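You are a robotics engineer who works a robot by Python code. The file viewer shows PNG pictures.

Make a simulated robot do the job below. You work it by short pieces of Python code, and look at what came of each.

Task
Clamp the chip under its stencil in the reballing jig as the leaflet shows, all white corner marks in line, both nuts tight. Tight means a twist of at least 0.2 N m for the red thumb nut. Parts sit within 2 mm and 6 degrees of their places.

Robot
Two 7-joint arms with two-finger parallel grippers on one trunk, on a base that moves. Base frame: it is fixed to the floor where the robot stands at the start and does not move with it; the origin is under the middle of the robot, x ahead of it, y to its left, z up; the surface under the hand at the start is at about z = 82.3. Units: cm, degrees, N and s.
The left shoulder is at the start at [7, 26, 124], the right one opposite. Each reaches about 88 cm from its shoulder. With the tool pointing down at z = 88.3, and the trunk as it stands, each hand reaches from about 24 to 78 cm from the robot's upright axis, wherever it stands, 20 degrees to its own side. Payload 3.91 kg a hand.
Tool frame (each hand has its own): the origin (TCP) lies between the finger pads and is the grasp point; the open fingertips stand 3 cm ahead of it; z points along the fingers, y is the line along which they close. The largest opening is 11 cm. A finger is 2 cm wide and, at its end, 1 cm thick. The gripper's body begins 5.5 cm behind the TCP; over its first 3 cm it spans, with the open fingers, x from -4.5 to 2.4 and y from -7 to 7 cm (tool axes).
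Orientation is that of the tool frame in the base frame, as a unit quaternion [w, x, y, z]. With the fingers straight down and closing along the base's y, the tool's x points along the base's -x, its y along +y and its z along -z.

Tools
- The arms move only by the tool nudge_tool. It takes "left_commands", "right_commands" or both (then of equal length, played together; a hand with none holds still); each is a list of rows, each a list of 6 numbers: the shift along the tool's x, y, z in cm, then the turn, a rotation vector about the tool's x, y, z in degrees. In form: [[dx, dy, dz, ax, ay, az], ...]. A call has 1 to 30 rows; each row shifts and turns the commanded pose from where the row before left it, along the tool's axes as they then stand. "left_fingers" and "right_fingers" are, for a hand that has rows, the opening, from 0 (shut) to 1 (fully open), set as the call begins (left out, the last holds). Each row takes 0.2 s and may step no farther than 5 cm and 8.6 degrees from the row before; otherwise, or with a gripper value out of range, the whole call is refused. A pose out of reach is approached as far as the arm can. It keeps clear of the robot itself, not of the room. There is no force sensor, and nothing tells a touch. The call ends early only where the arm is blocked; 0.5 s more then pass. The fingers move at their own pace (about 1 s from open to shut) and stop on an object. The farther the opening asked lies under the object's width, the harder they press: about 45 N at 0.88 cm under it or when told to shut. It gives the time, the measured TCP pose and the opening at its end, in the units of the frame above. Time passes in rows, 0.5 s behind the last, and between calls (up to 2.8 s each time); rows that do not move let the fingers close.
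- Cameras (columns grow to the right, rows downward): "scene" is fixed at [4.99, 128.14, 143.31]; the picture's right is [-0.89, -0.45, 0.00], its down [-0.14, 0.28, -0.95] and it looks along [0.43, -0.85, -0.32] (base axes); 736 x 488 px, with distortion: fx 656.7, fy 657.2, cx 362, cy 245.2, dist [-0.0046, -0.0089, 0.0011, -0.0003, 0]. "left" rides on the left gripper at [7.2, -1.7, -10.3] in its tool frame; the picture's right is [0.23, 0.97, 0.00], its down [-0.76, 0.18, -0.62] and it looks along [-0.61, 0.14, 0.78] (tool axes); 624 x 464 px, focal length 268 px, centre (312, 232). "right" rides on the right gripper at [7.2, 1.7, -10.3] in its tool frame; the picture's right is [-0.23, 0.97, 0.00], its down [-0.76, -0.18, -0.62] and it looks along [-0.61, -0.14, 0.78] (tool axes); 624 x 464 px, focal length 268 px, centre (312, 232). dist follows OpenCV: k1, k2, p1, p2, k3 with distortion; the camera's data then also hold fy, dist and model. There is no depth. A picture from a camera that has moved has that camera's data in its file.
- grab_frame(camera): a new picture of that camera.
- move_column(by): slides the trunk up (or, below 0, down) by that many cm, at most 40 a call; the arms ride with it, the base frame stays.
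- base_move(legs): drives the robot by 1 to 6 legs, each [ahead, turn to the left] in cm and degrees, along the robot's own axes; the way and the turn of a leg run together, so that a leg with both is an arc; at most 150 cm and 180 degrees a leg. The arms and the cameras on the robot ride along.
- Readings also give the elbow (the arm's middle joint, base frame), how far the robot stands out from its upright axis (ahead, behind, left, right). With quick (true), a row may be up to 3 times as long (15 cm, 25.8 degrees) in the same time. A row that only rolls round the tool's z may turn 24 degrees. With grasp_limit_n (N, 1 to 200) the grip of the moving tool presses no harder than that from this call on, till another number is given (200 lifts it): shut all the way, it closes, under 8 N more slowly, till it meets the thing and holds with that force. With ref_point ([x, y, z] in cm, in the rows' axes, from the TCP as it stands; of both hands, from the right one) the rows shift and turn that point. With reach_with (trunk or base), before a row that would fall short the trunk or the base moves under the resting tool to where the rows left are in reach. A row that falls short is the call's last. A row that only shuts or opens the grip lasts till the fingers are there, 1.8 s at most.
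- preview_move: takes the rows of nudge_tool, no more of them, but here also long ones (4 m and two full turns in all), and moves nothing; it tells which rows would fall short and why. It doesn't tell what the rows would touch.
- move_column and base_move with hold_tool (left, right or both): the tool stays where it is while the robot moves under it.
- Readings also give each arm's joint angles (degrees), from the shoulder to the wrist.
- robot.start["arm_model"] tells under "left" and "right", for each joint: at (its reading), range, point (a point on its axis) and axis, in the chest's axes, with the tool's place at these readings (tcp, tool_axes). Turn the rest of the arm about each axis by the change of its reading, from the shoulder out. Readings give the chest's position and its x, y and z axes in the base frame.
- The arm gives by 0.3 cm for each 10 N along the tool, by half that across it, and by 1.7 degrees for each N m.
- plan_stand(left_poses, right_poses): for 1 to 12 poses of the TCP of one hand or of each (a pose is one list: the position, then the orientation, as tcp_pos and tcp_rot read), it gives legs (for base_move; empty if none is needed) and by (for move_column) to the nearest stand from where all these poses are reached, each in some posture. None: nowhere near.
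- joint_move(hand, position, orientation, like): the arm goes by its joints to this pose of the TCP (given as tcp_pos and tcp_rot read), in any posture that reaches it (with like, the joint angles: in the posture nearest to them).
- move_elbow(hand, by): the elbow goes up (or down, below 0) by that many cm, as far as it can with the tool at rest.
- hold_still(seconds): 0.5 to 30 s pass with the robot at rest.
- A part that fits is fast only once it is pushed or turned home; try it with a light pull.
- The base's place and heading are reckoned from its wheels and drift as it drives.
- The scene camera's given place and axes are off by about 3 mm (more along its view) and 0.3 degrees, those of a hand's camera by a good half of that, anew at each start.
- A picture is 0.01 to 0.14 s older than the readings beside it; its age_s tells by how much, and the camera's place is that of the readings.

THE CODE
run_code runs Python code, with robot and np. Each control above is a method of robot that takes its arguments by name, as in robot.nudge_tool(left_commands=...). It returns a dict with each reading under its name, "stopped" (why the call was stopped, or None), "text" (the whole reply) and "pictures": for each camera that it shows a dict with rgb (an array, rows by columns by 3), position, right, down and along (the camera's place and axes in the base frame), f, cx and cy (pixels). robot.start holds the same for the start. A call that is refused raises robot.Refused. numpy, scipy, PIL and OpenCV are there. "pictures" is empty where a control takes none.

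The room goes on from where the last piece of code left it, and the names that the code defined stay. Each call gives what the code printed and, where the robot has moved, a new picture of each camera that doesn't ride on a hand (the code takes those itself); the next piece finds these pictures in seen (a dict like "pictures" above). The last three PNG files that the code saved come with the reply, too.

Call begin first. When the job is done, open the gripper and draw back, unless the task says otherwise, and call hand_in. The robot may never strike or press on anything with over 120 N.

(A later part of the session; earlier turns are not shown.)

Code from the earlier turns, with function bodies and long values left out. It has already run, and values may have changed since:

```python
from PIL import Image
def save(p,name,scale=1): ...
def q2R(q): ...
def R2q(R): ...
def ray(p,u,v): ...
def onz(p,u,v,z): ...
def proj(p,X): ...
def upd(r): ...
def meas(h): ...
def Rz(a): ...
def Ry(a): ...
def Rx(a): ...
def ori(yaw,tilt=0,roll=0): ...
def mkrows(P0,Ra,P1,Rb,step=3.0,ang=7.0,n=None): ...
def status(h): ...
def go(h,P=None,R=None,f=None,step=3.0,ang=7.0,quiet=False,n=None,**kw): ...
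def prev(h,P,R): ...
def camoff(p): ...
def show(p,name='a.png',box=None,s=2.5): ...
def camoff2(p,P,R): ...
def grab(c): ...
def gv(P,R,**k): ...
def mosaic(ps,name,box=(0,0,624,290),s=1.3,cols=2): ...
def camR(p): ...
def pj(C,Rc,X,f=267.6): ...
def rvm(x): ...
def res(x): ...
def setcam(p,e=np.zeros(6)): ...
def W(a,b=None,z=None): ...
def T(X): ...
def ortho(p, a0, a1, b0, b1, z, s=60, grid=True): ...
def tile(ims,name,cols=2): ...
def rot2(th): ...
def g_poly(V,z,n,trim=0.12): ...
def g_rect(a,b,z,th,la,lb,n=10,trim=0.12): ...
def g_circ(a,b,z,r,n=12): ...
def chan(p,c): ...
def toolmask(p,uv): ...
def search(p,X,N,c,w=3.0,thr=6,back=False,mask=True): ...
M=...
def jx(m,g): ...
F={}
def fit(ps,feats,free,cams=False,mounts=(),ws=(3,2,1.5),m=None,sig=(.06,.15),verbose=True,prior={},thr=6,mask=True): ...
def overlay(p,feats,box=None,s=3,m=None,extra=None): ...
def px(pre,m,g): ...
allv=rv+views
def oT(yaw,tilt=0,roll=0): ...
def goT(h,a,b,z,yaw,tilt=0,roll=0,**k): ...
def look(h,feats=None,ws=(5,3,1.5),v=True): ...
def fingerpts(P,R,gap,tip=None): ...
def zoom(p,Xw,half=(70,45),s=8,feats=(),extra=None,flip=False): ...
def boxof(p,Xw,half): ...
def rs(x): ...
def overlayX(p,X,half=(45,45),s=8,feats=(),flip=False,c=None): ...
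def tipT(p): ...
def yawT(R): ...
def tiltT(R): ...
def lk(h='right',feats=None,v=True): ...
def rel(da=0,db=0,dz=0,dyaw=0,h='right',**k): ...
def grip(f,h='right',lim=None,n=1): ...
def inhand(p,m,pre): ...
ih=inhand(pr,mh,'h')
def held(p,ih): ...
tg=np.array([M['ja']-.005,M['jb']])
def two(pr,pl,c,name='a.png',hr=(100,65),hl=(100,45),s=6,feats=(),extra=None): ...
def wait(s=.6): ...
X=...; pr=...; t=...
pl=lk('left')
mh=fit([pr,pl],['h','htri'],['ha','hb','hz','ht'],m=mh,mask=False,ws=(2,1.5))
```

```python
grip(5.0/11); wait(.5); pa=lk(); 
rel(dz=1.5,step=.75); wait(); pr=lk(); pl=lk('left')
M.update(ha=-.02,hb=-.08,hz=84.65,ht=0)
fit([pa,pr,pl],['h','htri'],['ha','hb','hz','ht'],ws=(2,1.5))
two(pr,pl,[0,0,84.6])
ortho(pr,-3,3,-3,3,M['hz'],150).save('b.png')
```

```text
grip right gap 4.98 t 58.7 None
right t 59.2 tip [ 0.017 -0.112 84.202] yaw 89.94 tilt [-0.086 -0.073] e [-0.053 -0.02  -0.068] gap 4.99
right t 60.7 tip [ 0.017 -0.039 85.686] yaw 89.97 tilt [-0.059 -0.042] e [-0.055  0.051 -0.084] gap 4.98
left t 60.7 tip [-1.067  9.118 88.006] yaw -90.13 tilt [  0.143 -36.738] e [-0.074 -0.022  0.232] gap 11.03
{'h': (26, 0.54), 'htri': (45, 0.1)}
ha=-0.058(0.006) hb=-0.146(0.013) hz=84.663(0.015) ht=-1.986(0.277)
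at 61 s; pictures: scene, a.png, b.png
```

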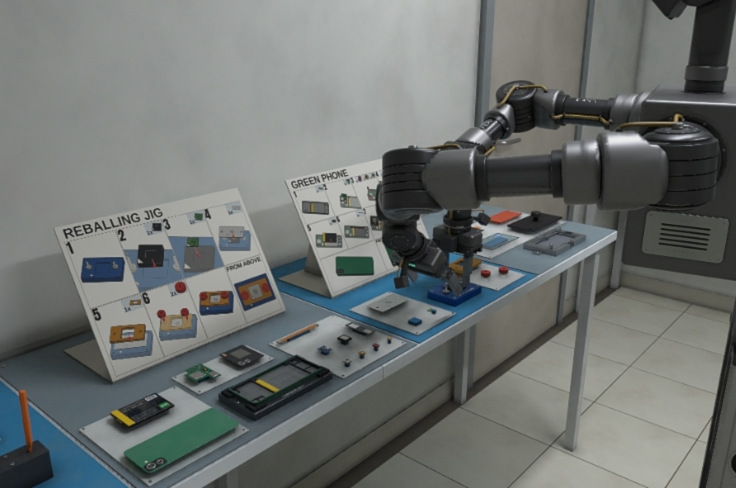

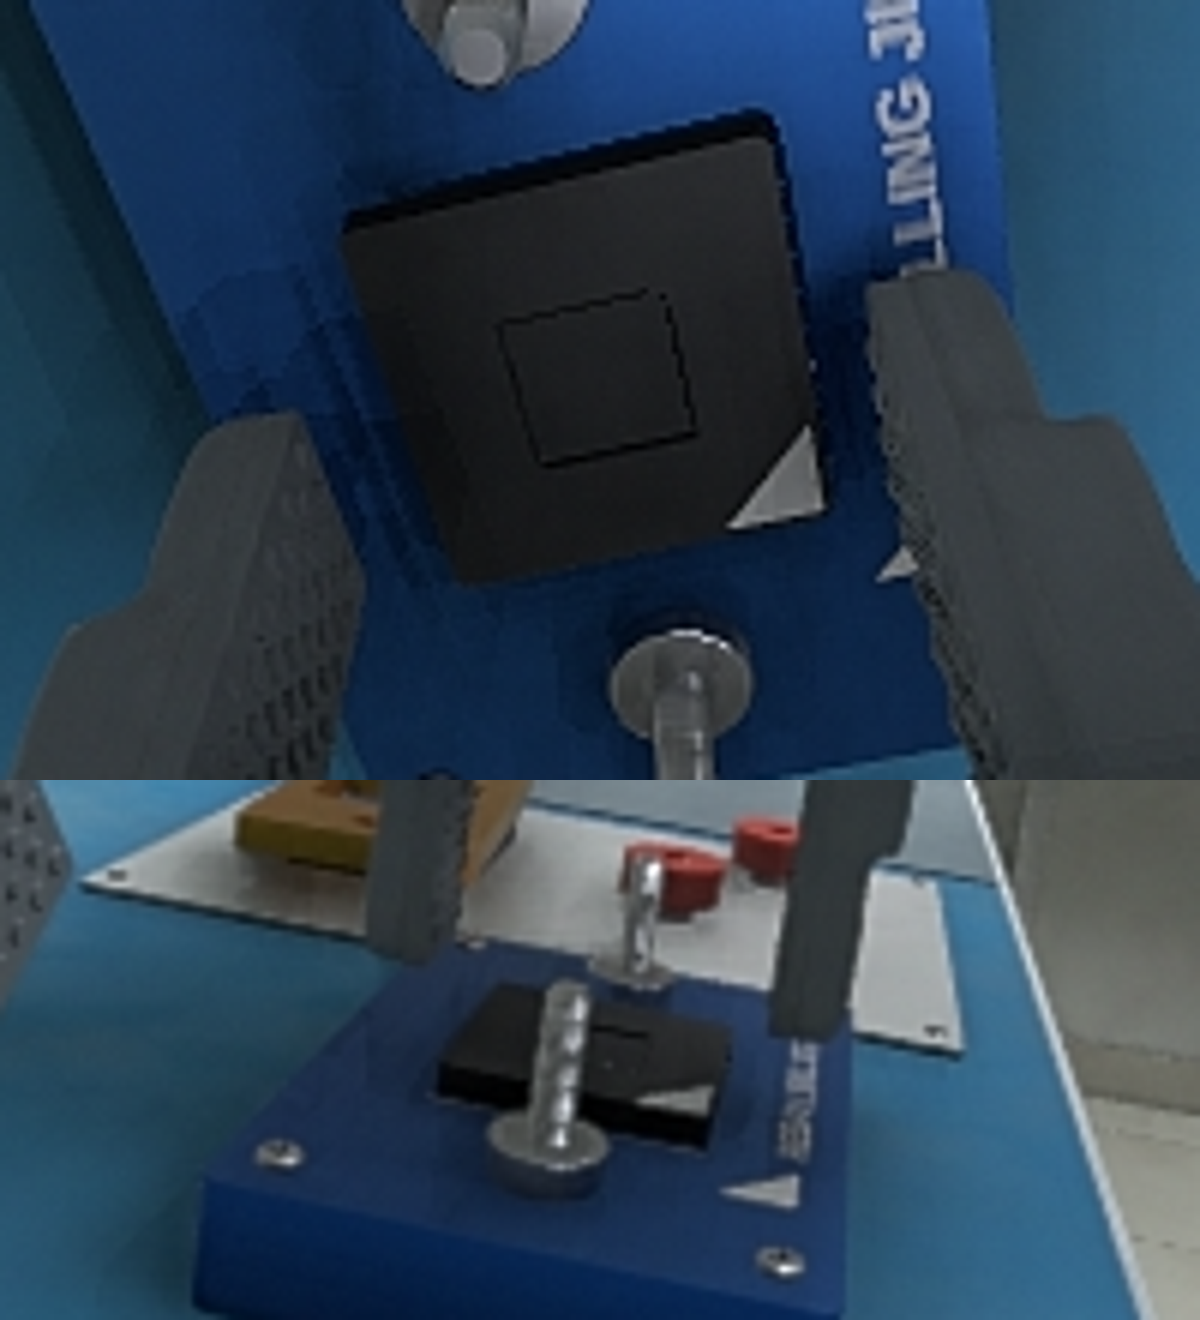

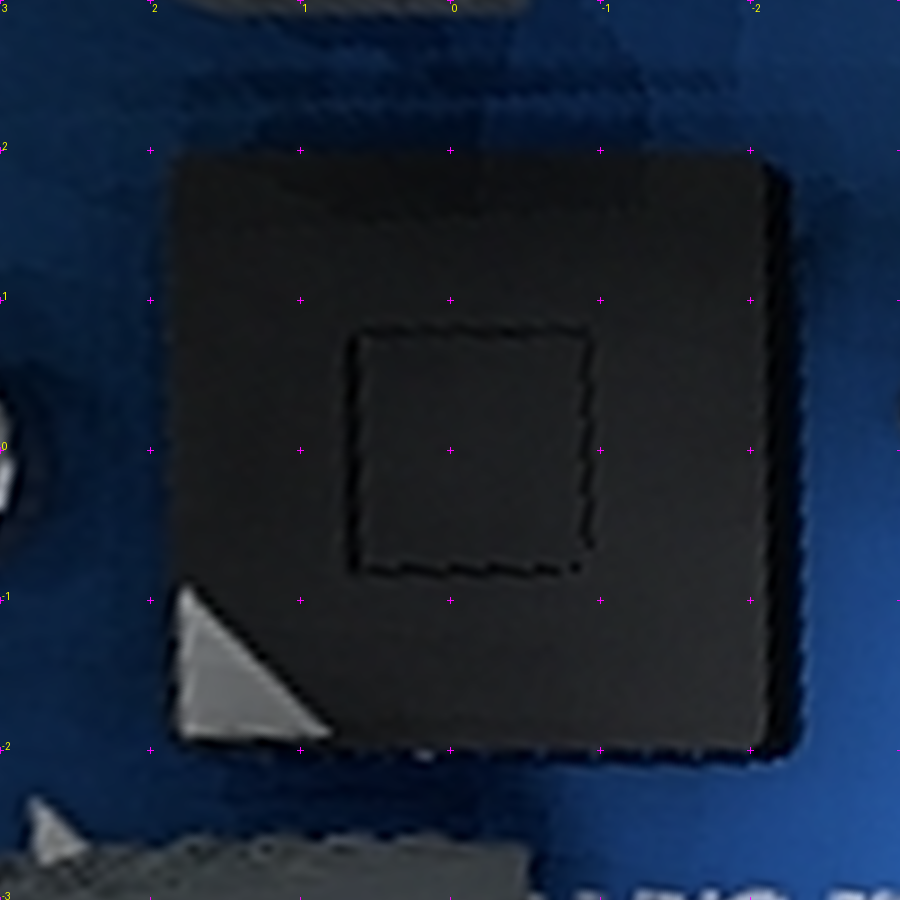

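```python
M.update(ha=-.005,hb=-.115,hz=84.655,ht=0)
M.update(qa=-2.85,qb=12.4,qz=83.55,qt=0,ql=.75)
F['q']=(lambda m: px('q',m,g_rect(0,0,0,0,m['ql'],m['ql'],5,.2)),'-O',1)
fit(allv,['q'],['qa','qb','qz','ql'],ws=(5,3,1.5))
goT('left',0.0,22,90,-90,40)
rel(dz=3,step=1.5)
goT('right',M['ka'],M['kb']-.65,91.5,90,f=2.5/11,quiet=True)
rel(dz=-4.3,step=1.5); wait()
pr=lk(); pl=lk('left')
fit([pr,pl]+allv,['k'],['ka','kb','kz','kt','kl'],ws=(2,1.5))
two(pr,pl,[M['ka'],M['kb'],83.3],feats=['k','q'],extra=fingerpts(pr['P'],pr['Rt'],pr['gap']+.18))
```

```text
{'q': (128, 0.07)}
qa=-2.845(0.004) qb=12.426(0.006) qz=83.483(0.014) ql=0.774(0.009)
left t 62.1 pos [56.91  8.92 90.29] err [-0.097 -0.045  0.29 ] rot err(base) [-0.058 -0.29  -0.292] gap 11.03 j [86.6, 24.3, -112.9, 77.8, -36.5, 31.0, 48.6] stopped None
right t 66.0 tip [-1.68  10.907 84.207] yaw 89.96 tilt [ 0.055 -0.006] e [-0.181  0.079 -0.093] gap 2.48
left t 66.0 tip [-0.115 20.032 87.996] yaw -90.17 tilt [  0.168 -36.771] e [-0.124 -0.107  0.22 ] gap 11.03
{'k': (450, 0.1)}
ka=-1.503(0.003) kb=11.478(0.003) kz=82.741(0.006) kt=0.222(0.354) kl=1.453(0.004)
at 66 s; pictures: scene, a.png
```

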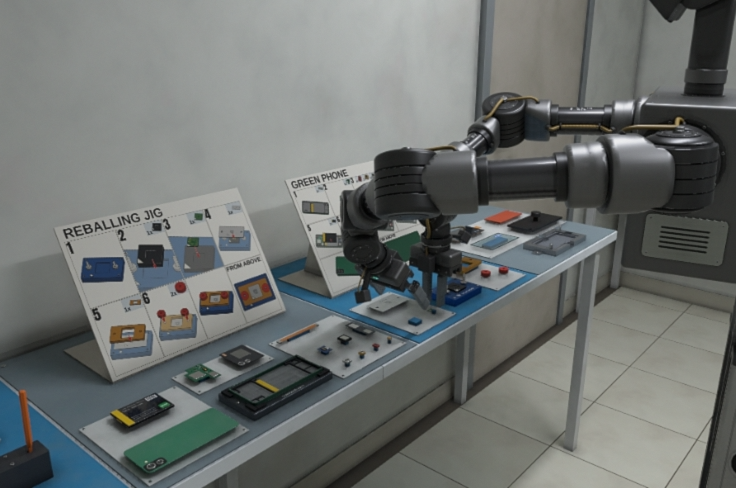

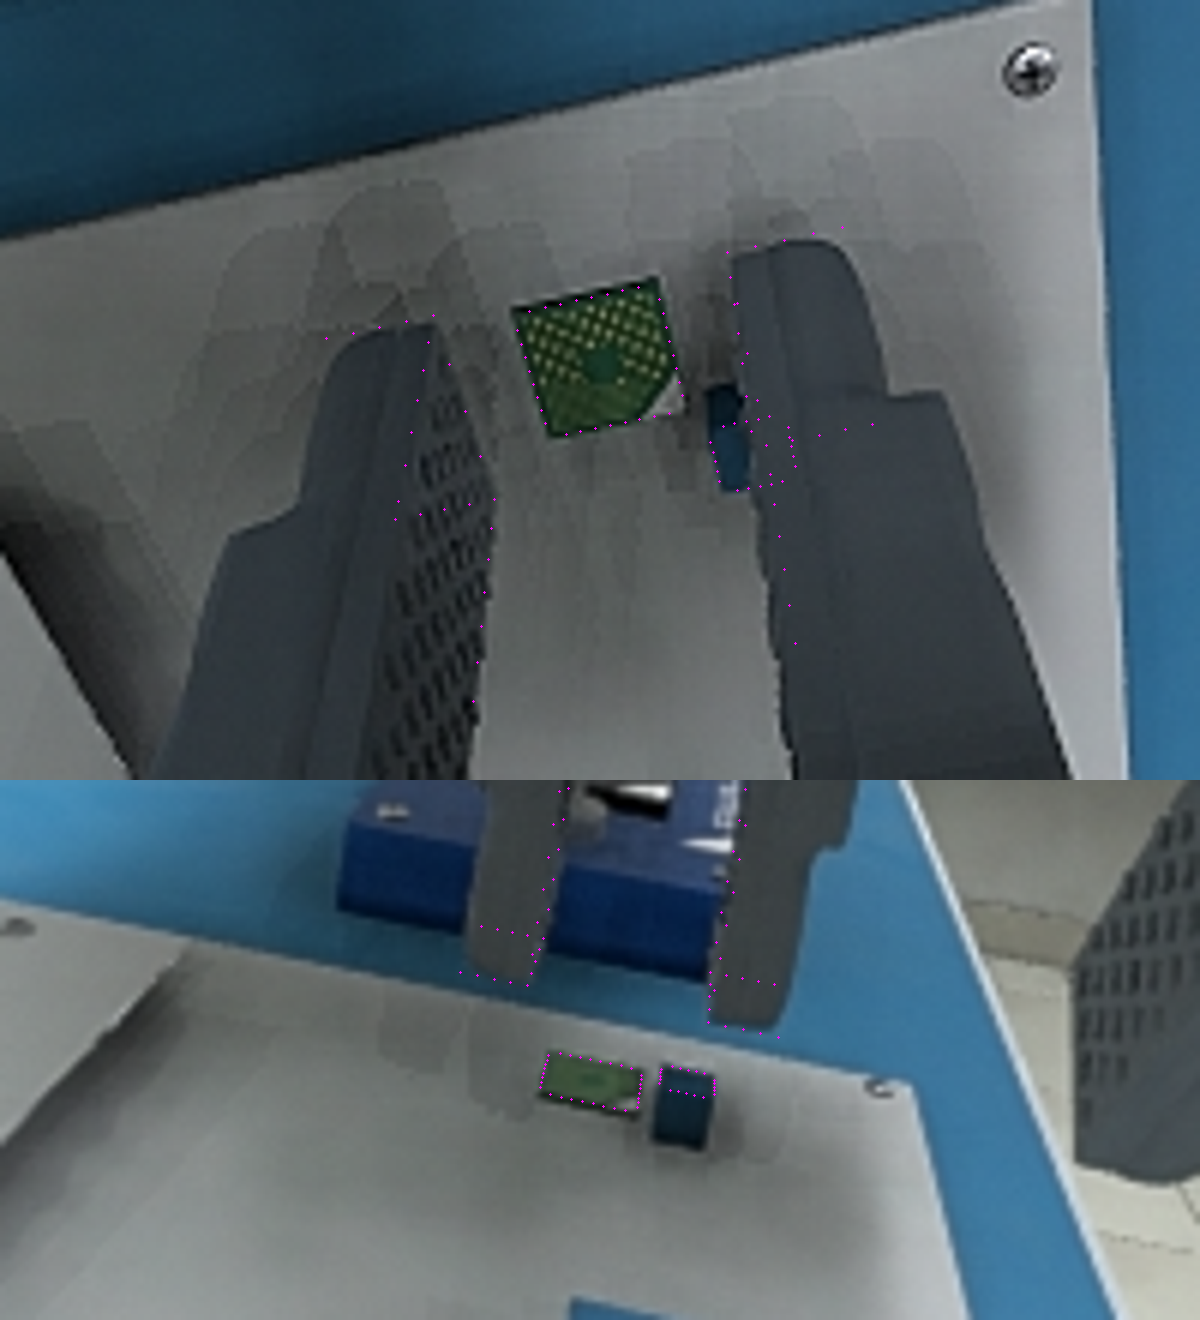

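```python
def servo(tg,n=3,tol=.025,get=None,step=.7,v=True,feats=None):
    global pr
    get=get or tipT
    for i in range(n):
        d=np.array(tg)-get(pr)
        if np.abs(d).max()<tol: break
        rel(*d,step=step); wait(); pr=lk(v=v,feats=feats)
    return pr
servo([M['ka'],10.86,83.7],1)
servo([M['ka'],10.86,82.85],2)
servo([M['ka'],10.86,82.66],2)
pl=lk('left')
two(pr,pl,[M['ka'],M['kb'],82.8],hr=(70,45),hl=(70,35),s=9)
```

```text
right t 67.2 tip [-1.414 10.827 83.705] yaw 89.97 tilt [0.047 0.007] e [-0.092  0.045 -0.088] gap 2.48
right t 68.6 tip [-1.454 10.795 82.843] yaw 89.95 tilt [ 0.045 -0.004] e [-0.043 -0.02  -0.095] gap 2.48
right t 69.7 tip [-1.5   10.884 82.928] yaw 89.95 tilt [ 0.059 -0.023] e [-0.042  0.005 -0.017] gap 2.48
right t 70.8 tip [-1.481 10.886 82.668] yaw 89.95 tilt [ 0.016 -0.009] e [-0.019  0.031 -0.008] gap 2.48
right t 71.6 tip [-1.482 10.886 82.669] yaw 89.95 tilt [ 0.017 -0.   ] e [0.002 0.057 0.001] gap 2.48
left t 71.6 tip [-0.124 20.03  88.   ] yaw -90.17 tilt [  0.173 -36.776] e [-0.132 -0.109  0.224] gap 11.03
at 72 s; pictures: scene, a.png
```

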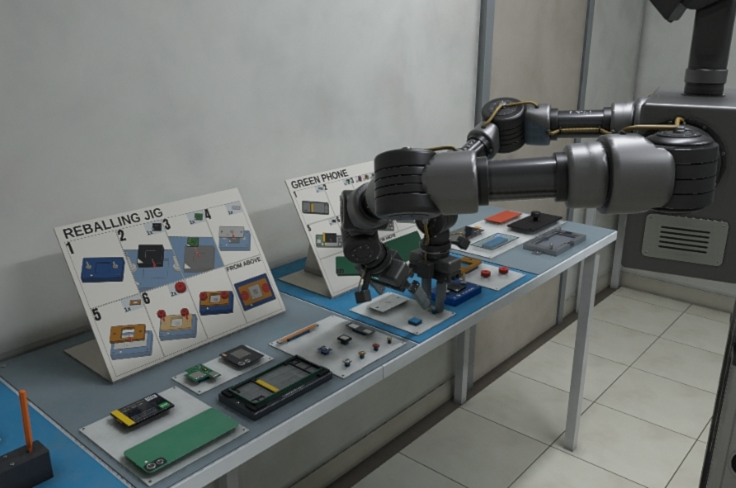

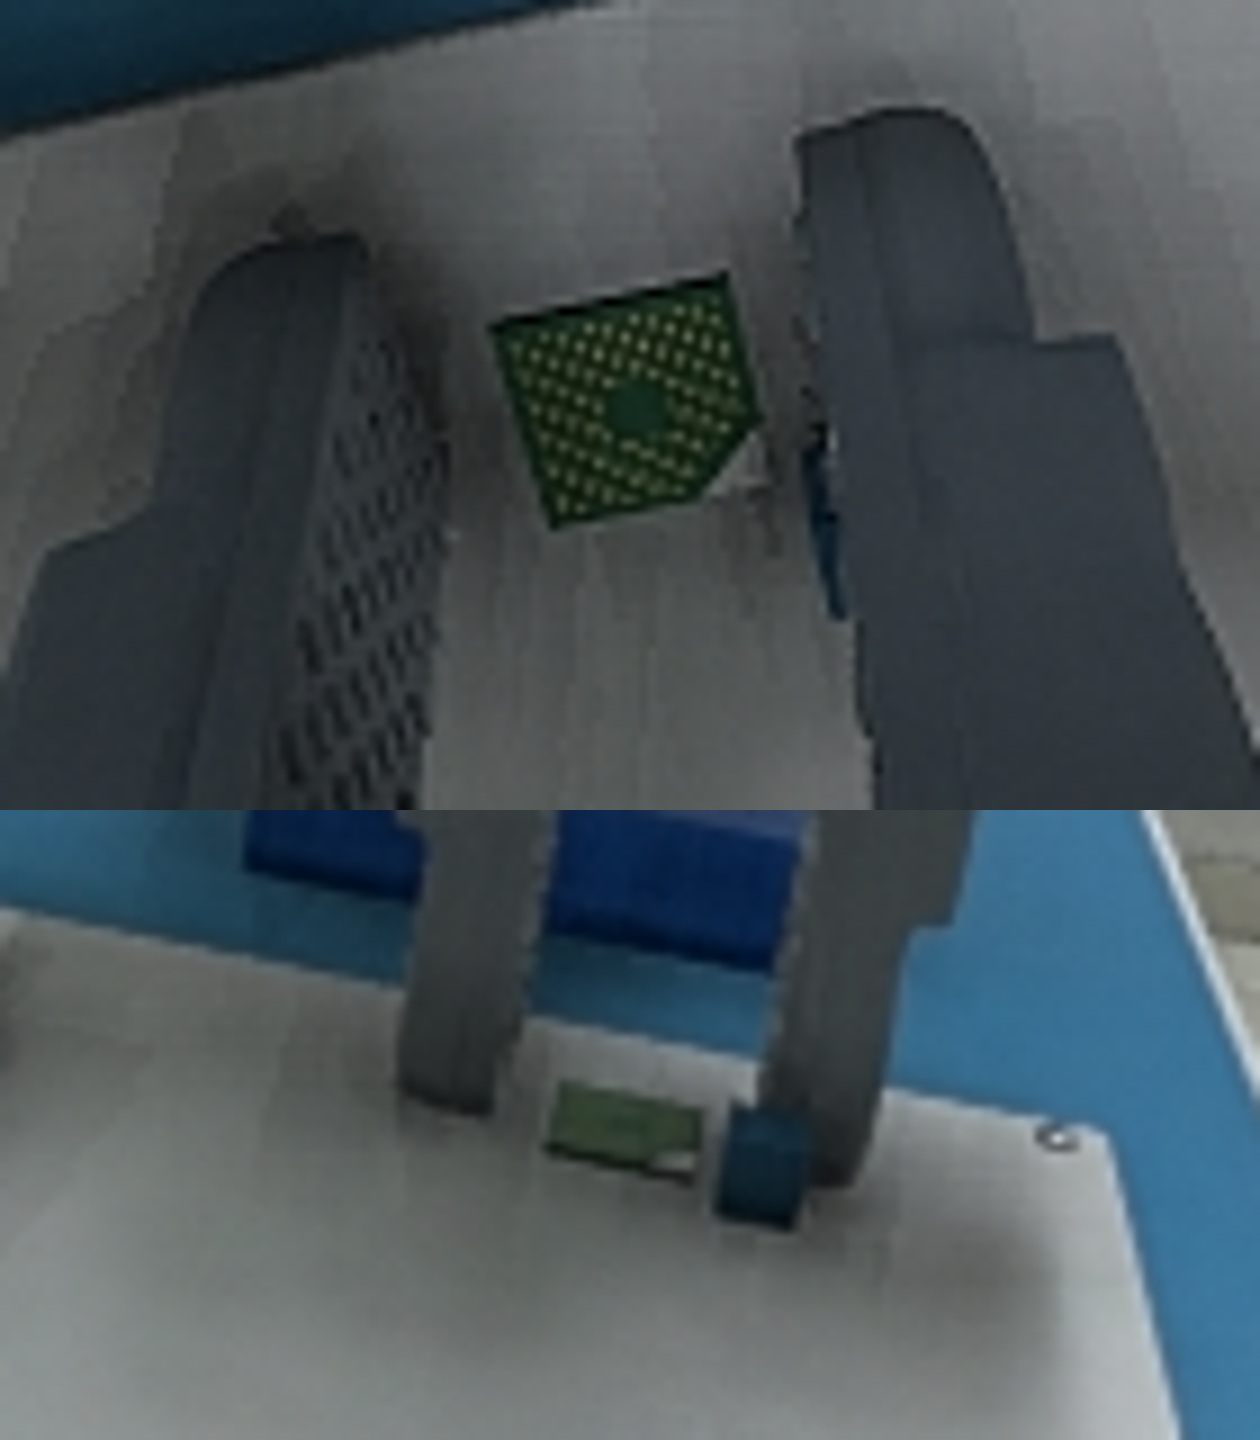

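```python
for i in range(3):
    z0=tipT(pr)[2]; rel(0,0,-.06); wait(); pr=lk()
    if i>0 and z0-tipT(pr)[2]<.015: break
```

```text
right t 72.6 tip [-1.489 10.888 82.666] yaw 89.92 tilt [0.106 0.024] e [-0.01   0.057  0.058] gap 2.47
right t 73.6 tip [-1.492 10.886 82.668] yaw 89.92 tilt [0.077 0.022] e [-0.011  0.055  0.12 ] gap 2.43
at 74 s; pictures: scene
```

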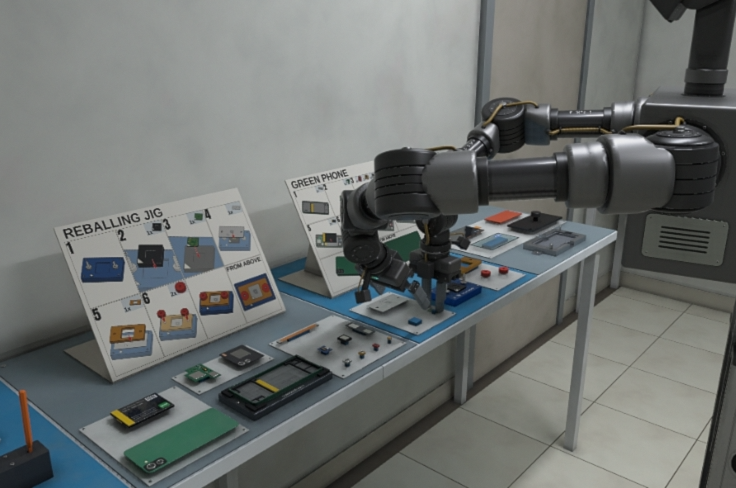

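```python
rel(0,0,.11); wait(); pr=lk()
grip(0,lim=6); wait(.8); pr=lk(); pl=lk('left')
two(pr,pl,[M['ka'],M['kb'],82.8],hr=(70,45),hl=(70,35),s=9)
```

```text
right t 74.5 tip [-1.492 10.886 82.671] yaw 89.91 tilt [0.11  0.033] e [-0.012  0.054  0.013] gap 2.43
grip right gap 1.43 t 75.7 None
right t 76.5 tip [-1.557 10.855 82.668] yaw 89.94 tilt [ 0.061 -0.008] e [-0.076  0.026  0.01 ] gap 1.43
left t 76.5 tip [-0.128 20.025 87.998] yaw -90.13 tilt [  0.222 -36.77 ] e [-0.139 -0.114  0.222] gap 11.03
at 77 s; pictures: scene, a.png
```

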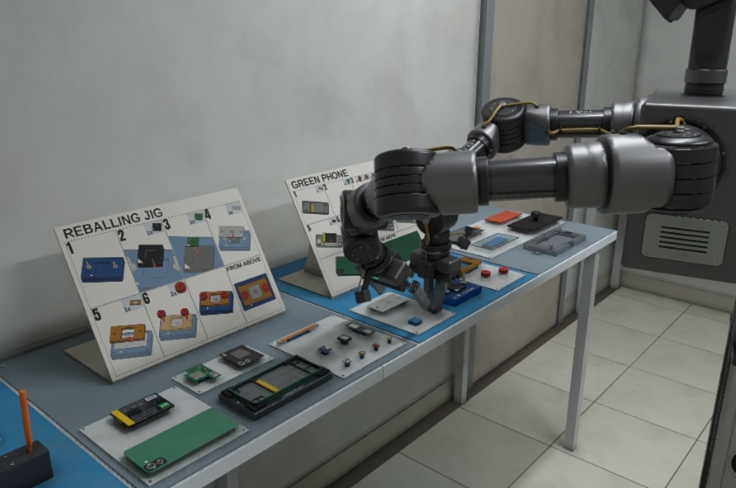

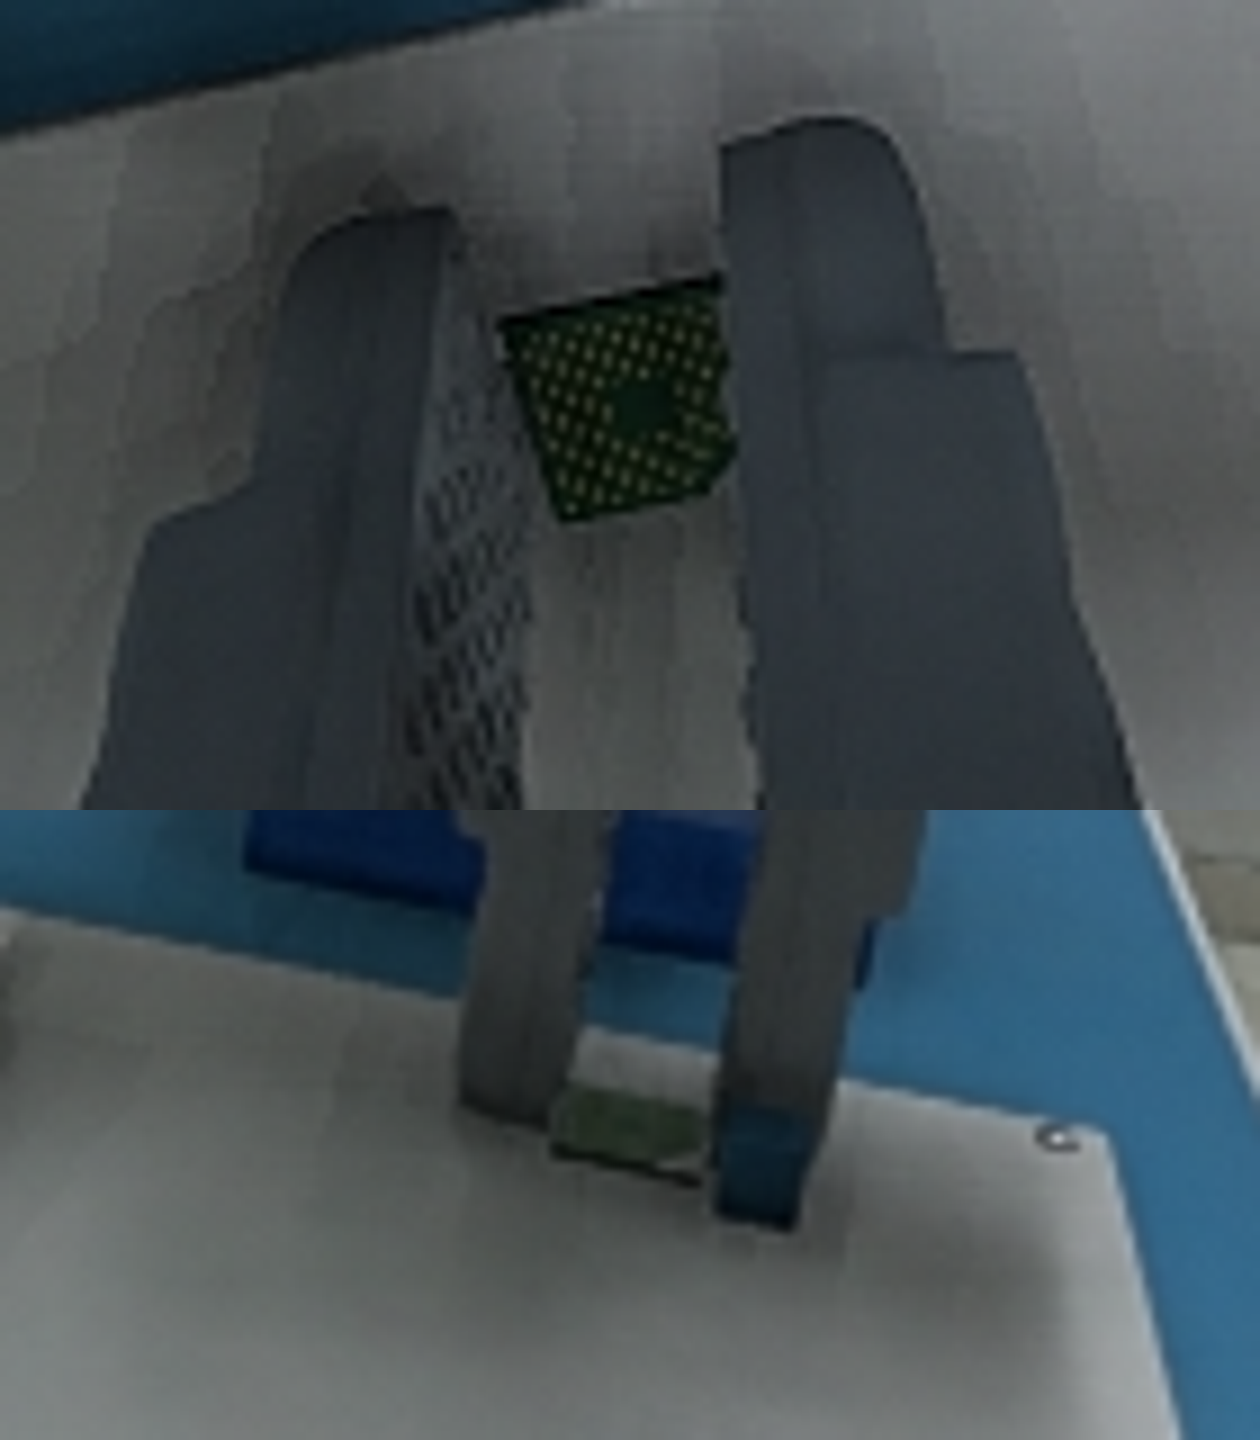

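```python
rel(0,-.1,.4,step=.15); rel(0,0,1.1,step=.3); wait(); pr=lk(); pl=lk('left')
ik=(np.array([-.58,0,2.83]),-90)
X,t=held(pr,ik); mk=dict(M); mk.update(ka=X[0],kb=X[1],kz=X[2],kt=t)
mk=fit([pr,pl],['k'],['ka','kb','kz','kt'],m=mk,mask=False,ws=(3,2,1.5),thr=3)
print(inhand(pr,mk,'k'))
two(pr,pl,X,hr=(70,45),hl=(70,35),s=9,extra=W(F['k'][0](mk)[0]))
```

```text
right t 79.5 tip [-1.591 10.727 84.089] yaw 89.91 tilt [ 0.111 -0.008] e [-0.112 -0.003 -0.069] gap 1.43
left t 79.5 tip [-0.131 20.022 87.995] yaw -90.13 tilt [  0.233 -36.764] e [-0.143 -0.117  0.219] gap 11.03
{'k': (46, 0.2)}
ka=-1.584(0.011) kb=11.333(0.012) kz=84.191(0.015) kt=0.133(1.218)
(array([-0.606, -0.006,  2.798]), np.float64(-89.77464232193813))
at 79 s; pictures: scene, a.png
```

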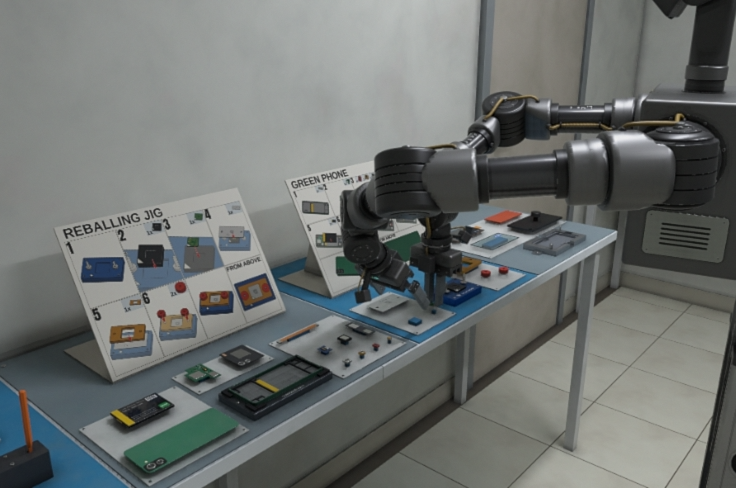

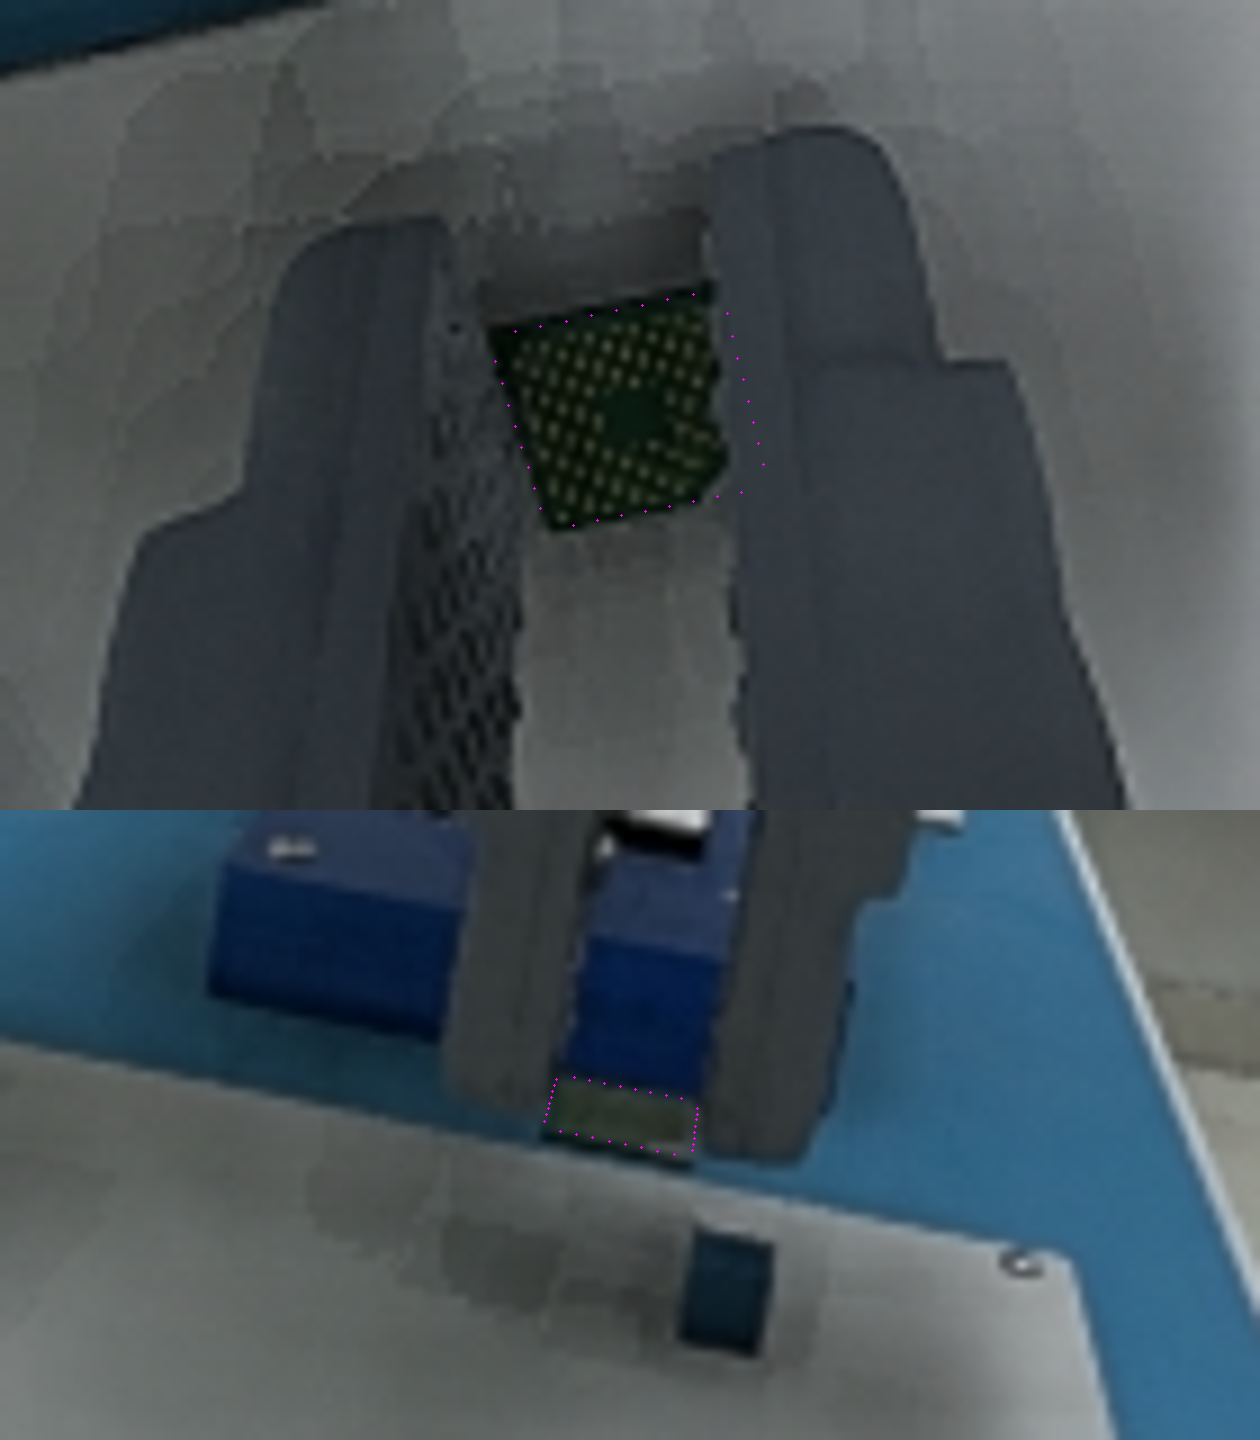

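```python
ik=(np.array([-.61,-.005,2.81]),-89.85)
rel(0,0,4.2,step=1)
goT('right',M['ha'],M['hb']-.61,91.2,90,step=1.5,quiet=True)
goT('left',0.3,10,91.5,-90,27)
rel(0,0,-2.8,step=.7); wait(); pr=lk()
gk=lambda p: held(p,ik)[0]
servo([M['ha'],M['hb'],85.05],3,get=gk,tol=.03,step=.3)
pl=lk('left')
X,t=held(pr,ik); print(X,t); mk.update(ka=X[0],kb=X[1],kz=X[2],kt=t)
mk=fit([pr,pl],['k'],['ka','kb','kz','kt'],m=mk,mask=False,ws=(2,1.5),thr=3)
F['hp']=(lambda m: px('h',m,g_rect(0,0,0,0,1.58,1.58,6,0)),'L',0)
two(pr,pl,X,hr=(70,45),hl=(70,35),s=9,feats=['hp'])
```

```text
left t 84.3 pos [54.37 -2.75 91.72] err [ 0.036 -0.013  0.22 ] rot err(base) [ 0.082 -0.272 -0.016] gap 11.03 j [89.4, 7.5, -110.7, 78.8, -45.7, 17.1, 61.8] stopped None
right t 86.2 tip [-0.072 -0.699 85.524] yaw 89.90 tilt [-0.028  0.004] e [-0.066  0.026  0.024] gap 1.43
right t 87.5 tip [-0.033 -0.717 84.895] yaw 89.93 tilt [-0.052  0.029] e [-0.086  0.033 -0.041] gap 1.43
right t 88.4 tip [-0.027 -0.718 84.902] yaw 89.92 tilt [-0.047  0.039] e [-0.103  0.039 -0.098] gap 1.43
right t 89.4 tip [-0.003 -0.719 84.986] yaw 89.92 tilt [-0.069  0.021] e [-0.094  0.046 -0.072] gap 1.43
left t 89.4 tip [ 0.247  8.658 89.166] yaw -90.05 tilt [  0.19  -26.114] e [-0.063 -0.021  0.247] gap 11.03
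[ 0.003 -0.109 85.076] 0.07428475431547099
{'k': (49, 0.19)}
ka=-0.001(0.010) kb=-0.096(0.011) kz=85.067(0.013) kt=0.221(1.146)
at 89 s; pictures: scene, a.png
```

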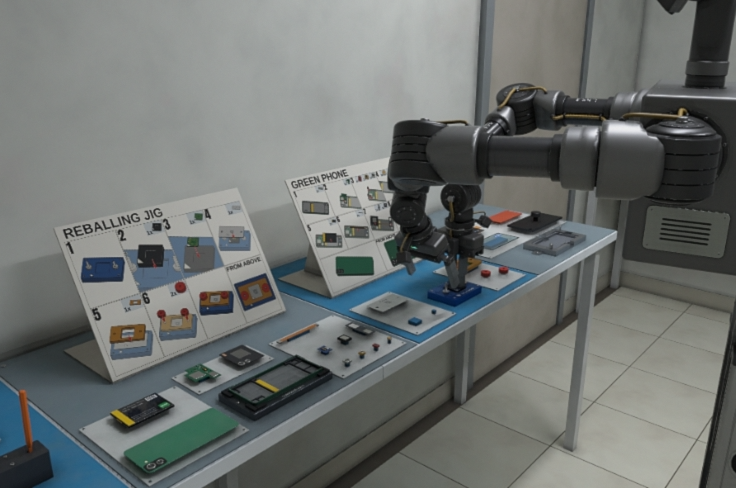

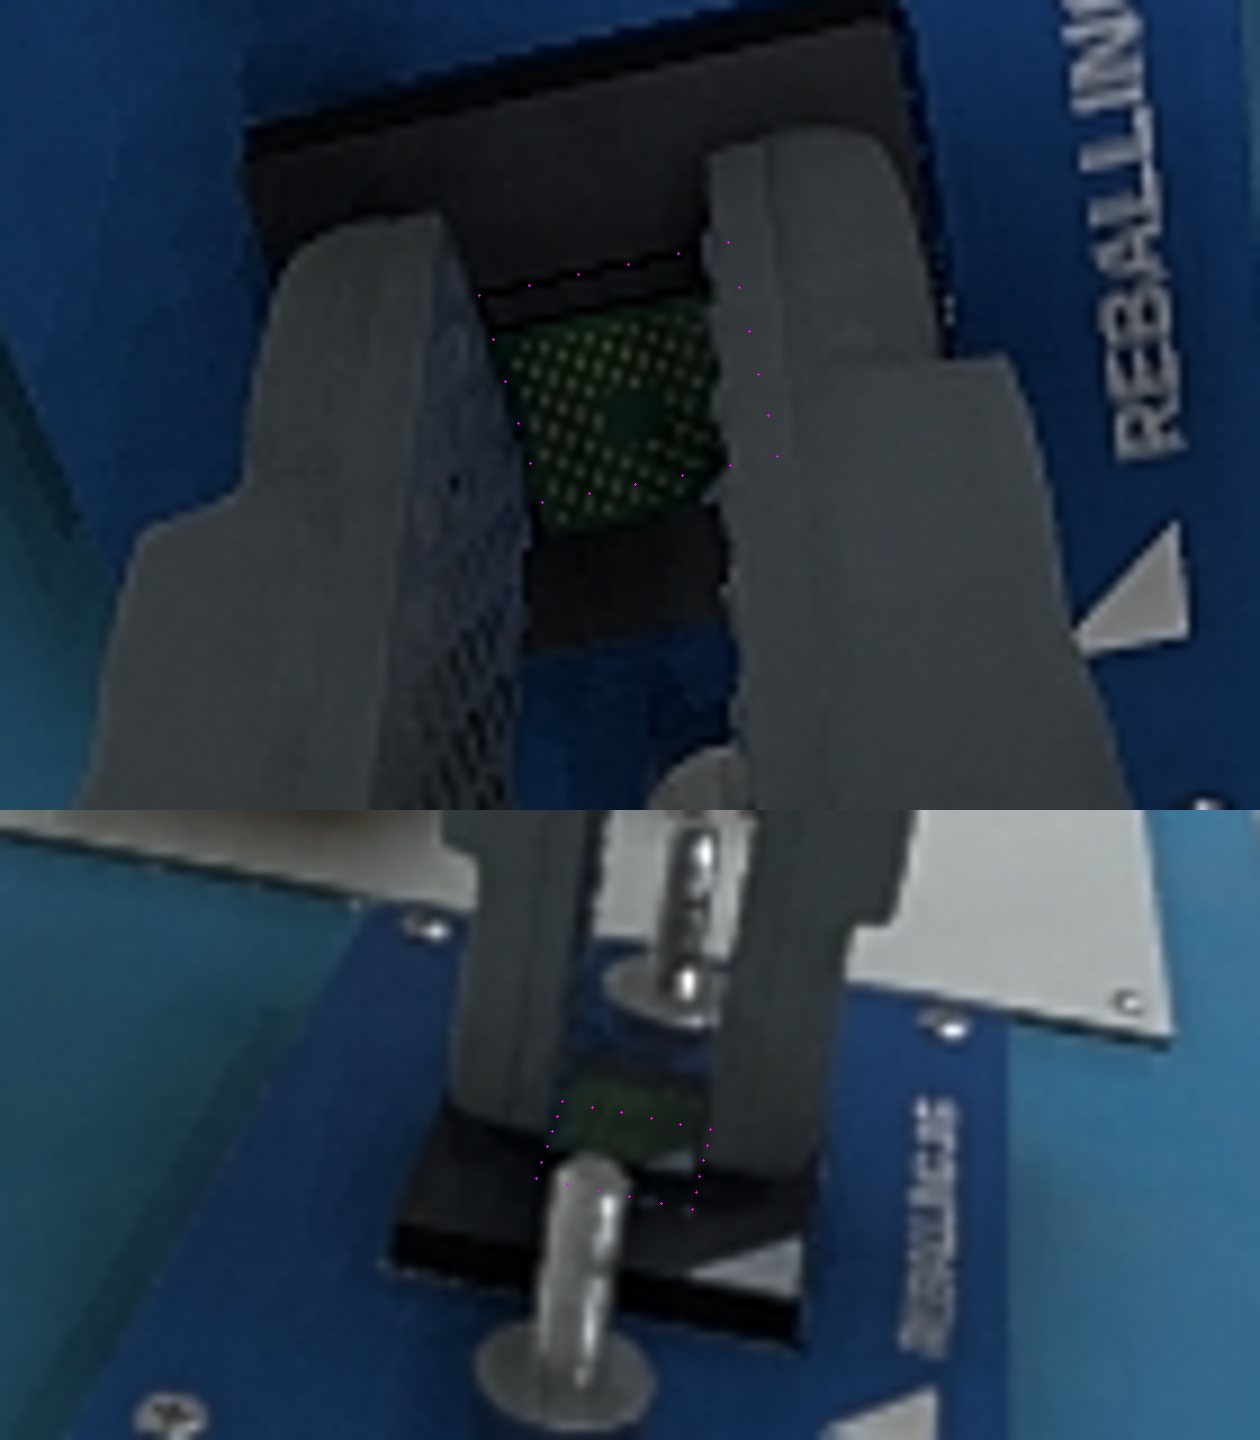

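```python
ik=(np.array([-.615,-.002,2.815]),-89.85)
rel(0,0,-.14); wait(); pr=lk(); X=gk(pr); print(X)
rel(M['ha']-X[0],M['hb']-X[1],-.06); wait(); pr=lk(); X=gk(pr); print(X)
```

```text
right t 90.4 tip [ 0.01  -0.715 84.863] yaw 89.93 tilt [-0.069  0.031] e [-0.08   0.049 -0.055] gap 1.43
[ 0.013 -0.1   84.949]
right t 91.5 tip [ 0.025 -0.711 84.744] yaw 89.93 tilt [-0.054  0.034] e [-0.048  0.068 -0.114] gap 1.43
[ 0.028 -0.096 84.829]
at 92 s; pictures: scene
```

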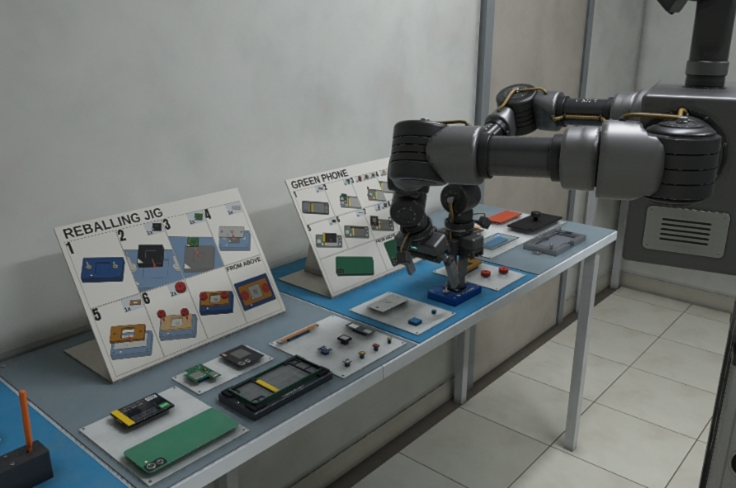

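```python
for i in range(4):
    X=gk(pr); d=np.array([M['ha']-X[0],M['hb']-X[1]])
    if np.abs(d).max()<.016: break
    rel(d[0]*.8,d[1]*.8,0); wait(); pr=lk(); print(gk(pr))
pl=lk('left')
two(pr,pl,X,hr=(50,35),hl=(50,25),s=12,feats=['hp'])
```

```text
right t 92.6 tip [-0.024 -0.777 84.822] yaw 89.90 tilt [-0.043  0.033] e [-0.072  0.017 -0.036] gap 1.43
[-0.021 -0.162 84.908]
right t 93.7 tip [-0.    -0.629 84.802] yaw 89.91 tilt [-0.055  0.006] e [-0.06   0.129 -0.056] gap 1.43
[ 0.003 -0.014 84.887]
right t 94.8 tip [ 0.003 -0.778 84.784] yaw 89.93 tilt [-0.046  0.065] e [-0.051  0.058 -0.073] gap 1.43
[ 0.006 -0.163 84.87 ]
right t 95.7 tip [ 0.004 -0.769 84.785] yaw 89.92 tilt [-0.044  0.032] e [-0.041  0.029 -0.073] gap 1.43
[ 0.007 -0.154 84.871]
left t 95.7 tip [ 0.245  8.658 89.167] yaw -90.04 tilt [  0.19  -26.109] e [-0.065 -0.021  0.248] gap 11.03
at 96 s; pictures: scene, a.png
```

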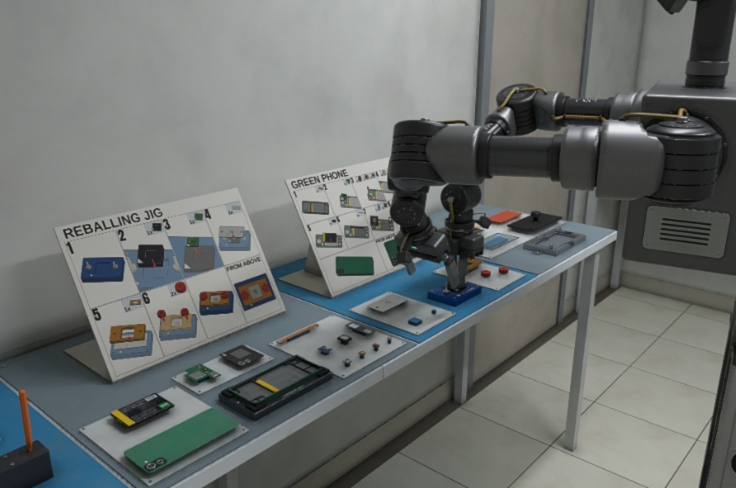

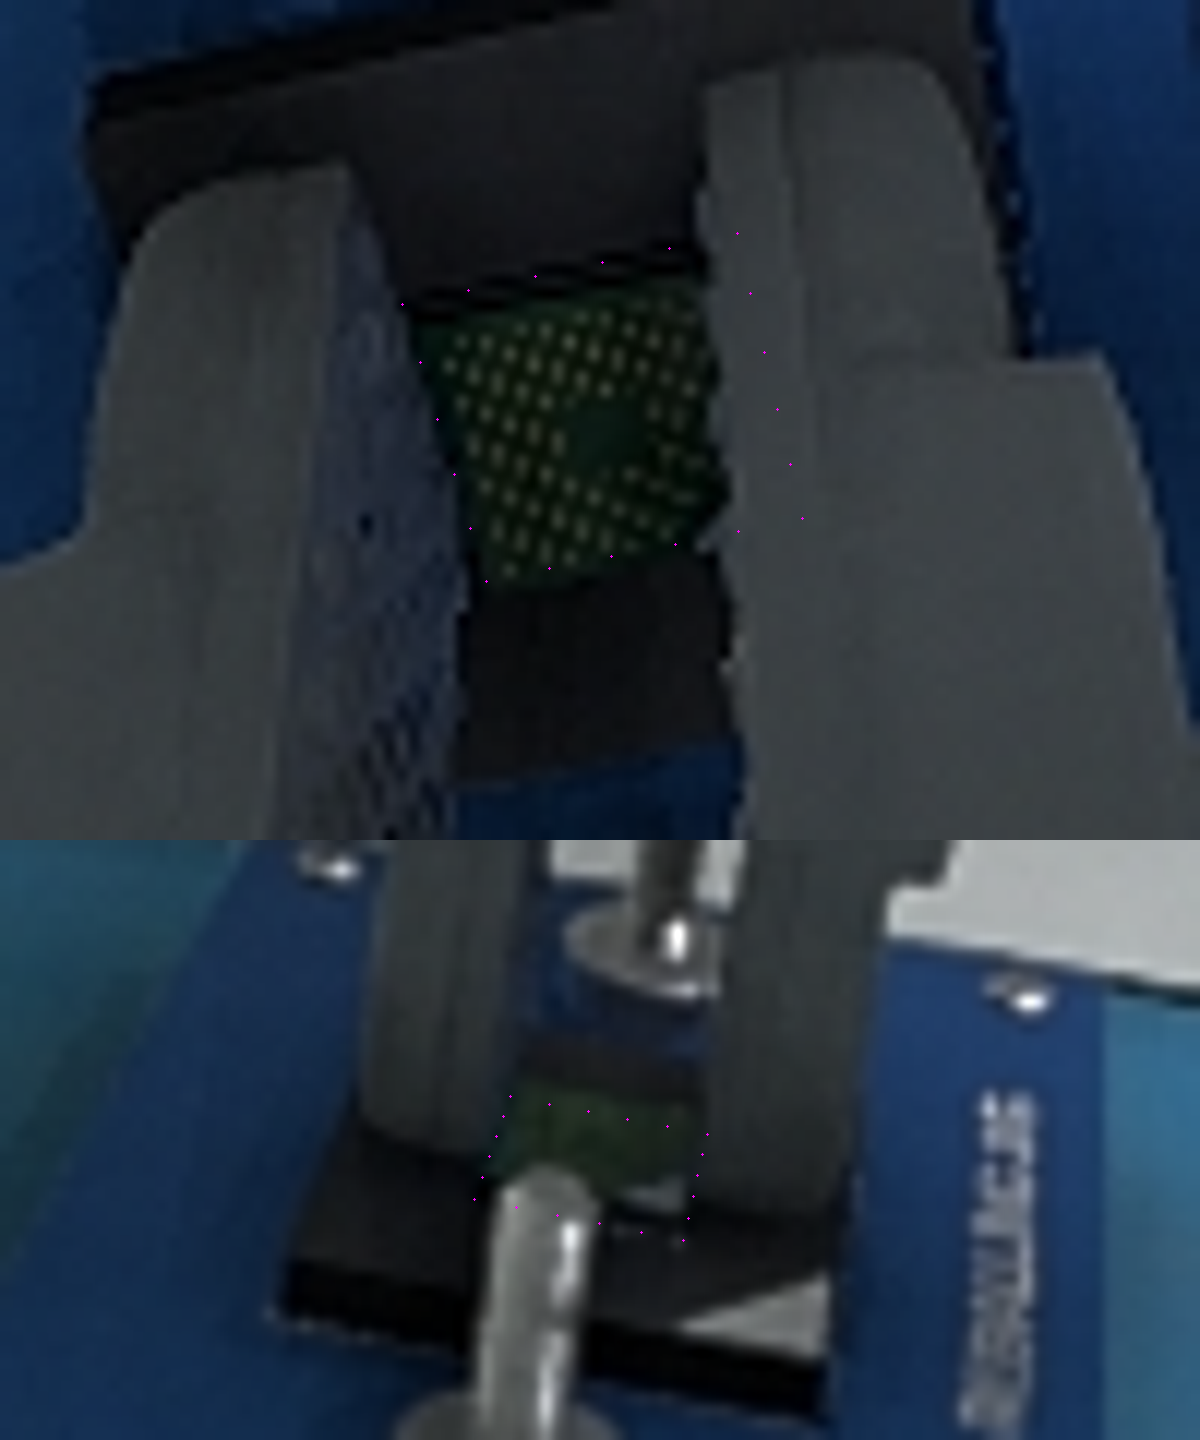

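```python
for i in range(8):
    X=gk(pr); d=np.array([M['ha']-X[0],M['hb']-X[1]]); z=tipT(pr)[2]
    if np.abs(d).max()<.025 and z<84.745: break
    if z<84.745:
        rel(0,0,.15); rel(d[0]*.6,d[1]*.6,0); rel(0,0,-.15)
    else: rel(d[0]*.6,d[1]*.6,-(z-84.71))
    wait(); pr=lk(); print(gk(pr))
```

```text
right t 96.6 tip [ 0.007 -0.767 84.777] yaw 89.90 tilt [-0.029  0.019] e [-0.032  0.008 -0.005] gap 1.43
[ 0.01  -0.152 84.863]
right t 97.6 tip [-0.037 -0.704 84.708] yaw 89.90 tilt [-0.024  0.03 ] e [-0.068  0.048 -0.007] gap 1.43
[-0.034 -0.089 84.793]
right t 99.4 tip [-0.006 -0.704 84.717] yaw 89.91 tilt [-0.057  0.039] e [-0.052  0.064  0.001] gap 1.43
[-0.003 -0.089 84.802]
right t 101.5 tip [-0.035 -0.699 84.706] yaw 89.91 tilt [-0.053  0.004] e [-0.08   0.086 -0.009] gap 1.43
[-0.032 -0.084 84.791]
right t 103.5 tip [-0.036 -0.727 84.712] yaw 89.90 tilt [-0.021  0.05 ] e [-0.099  0.074 -0.003] gap 1.43
[-0.033 -0.113 84.797]
right t 105.7 tip [ 0.008 -0.747 84.709] yaw 89.88 tilt [-0.061 -0.024] e [-0.069  0.059 -0.006] gap 1.43
[ 0.012 -0.132 84.794]
at 106 s; pictures: scene
```

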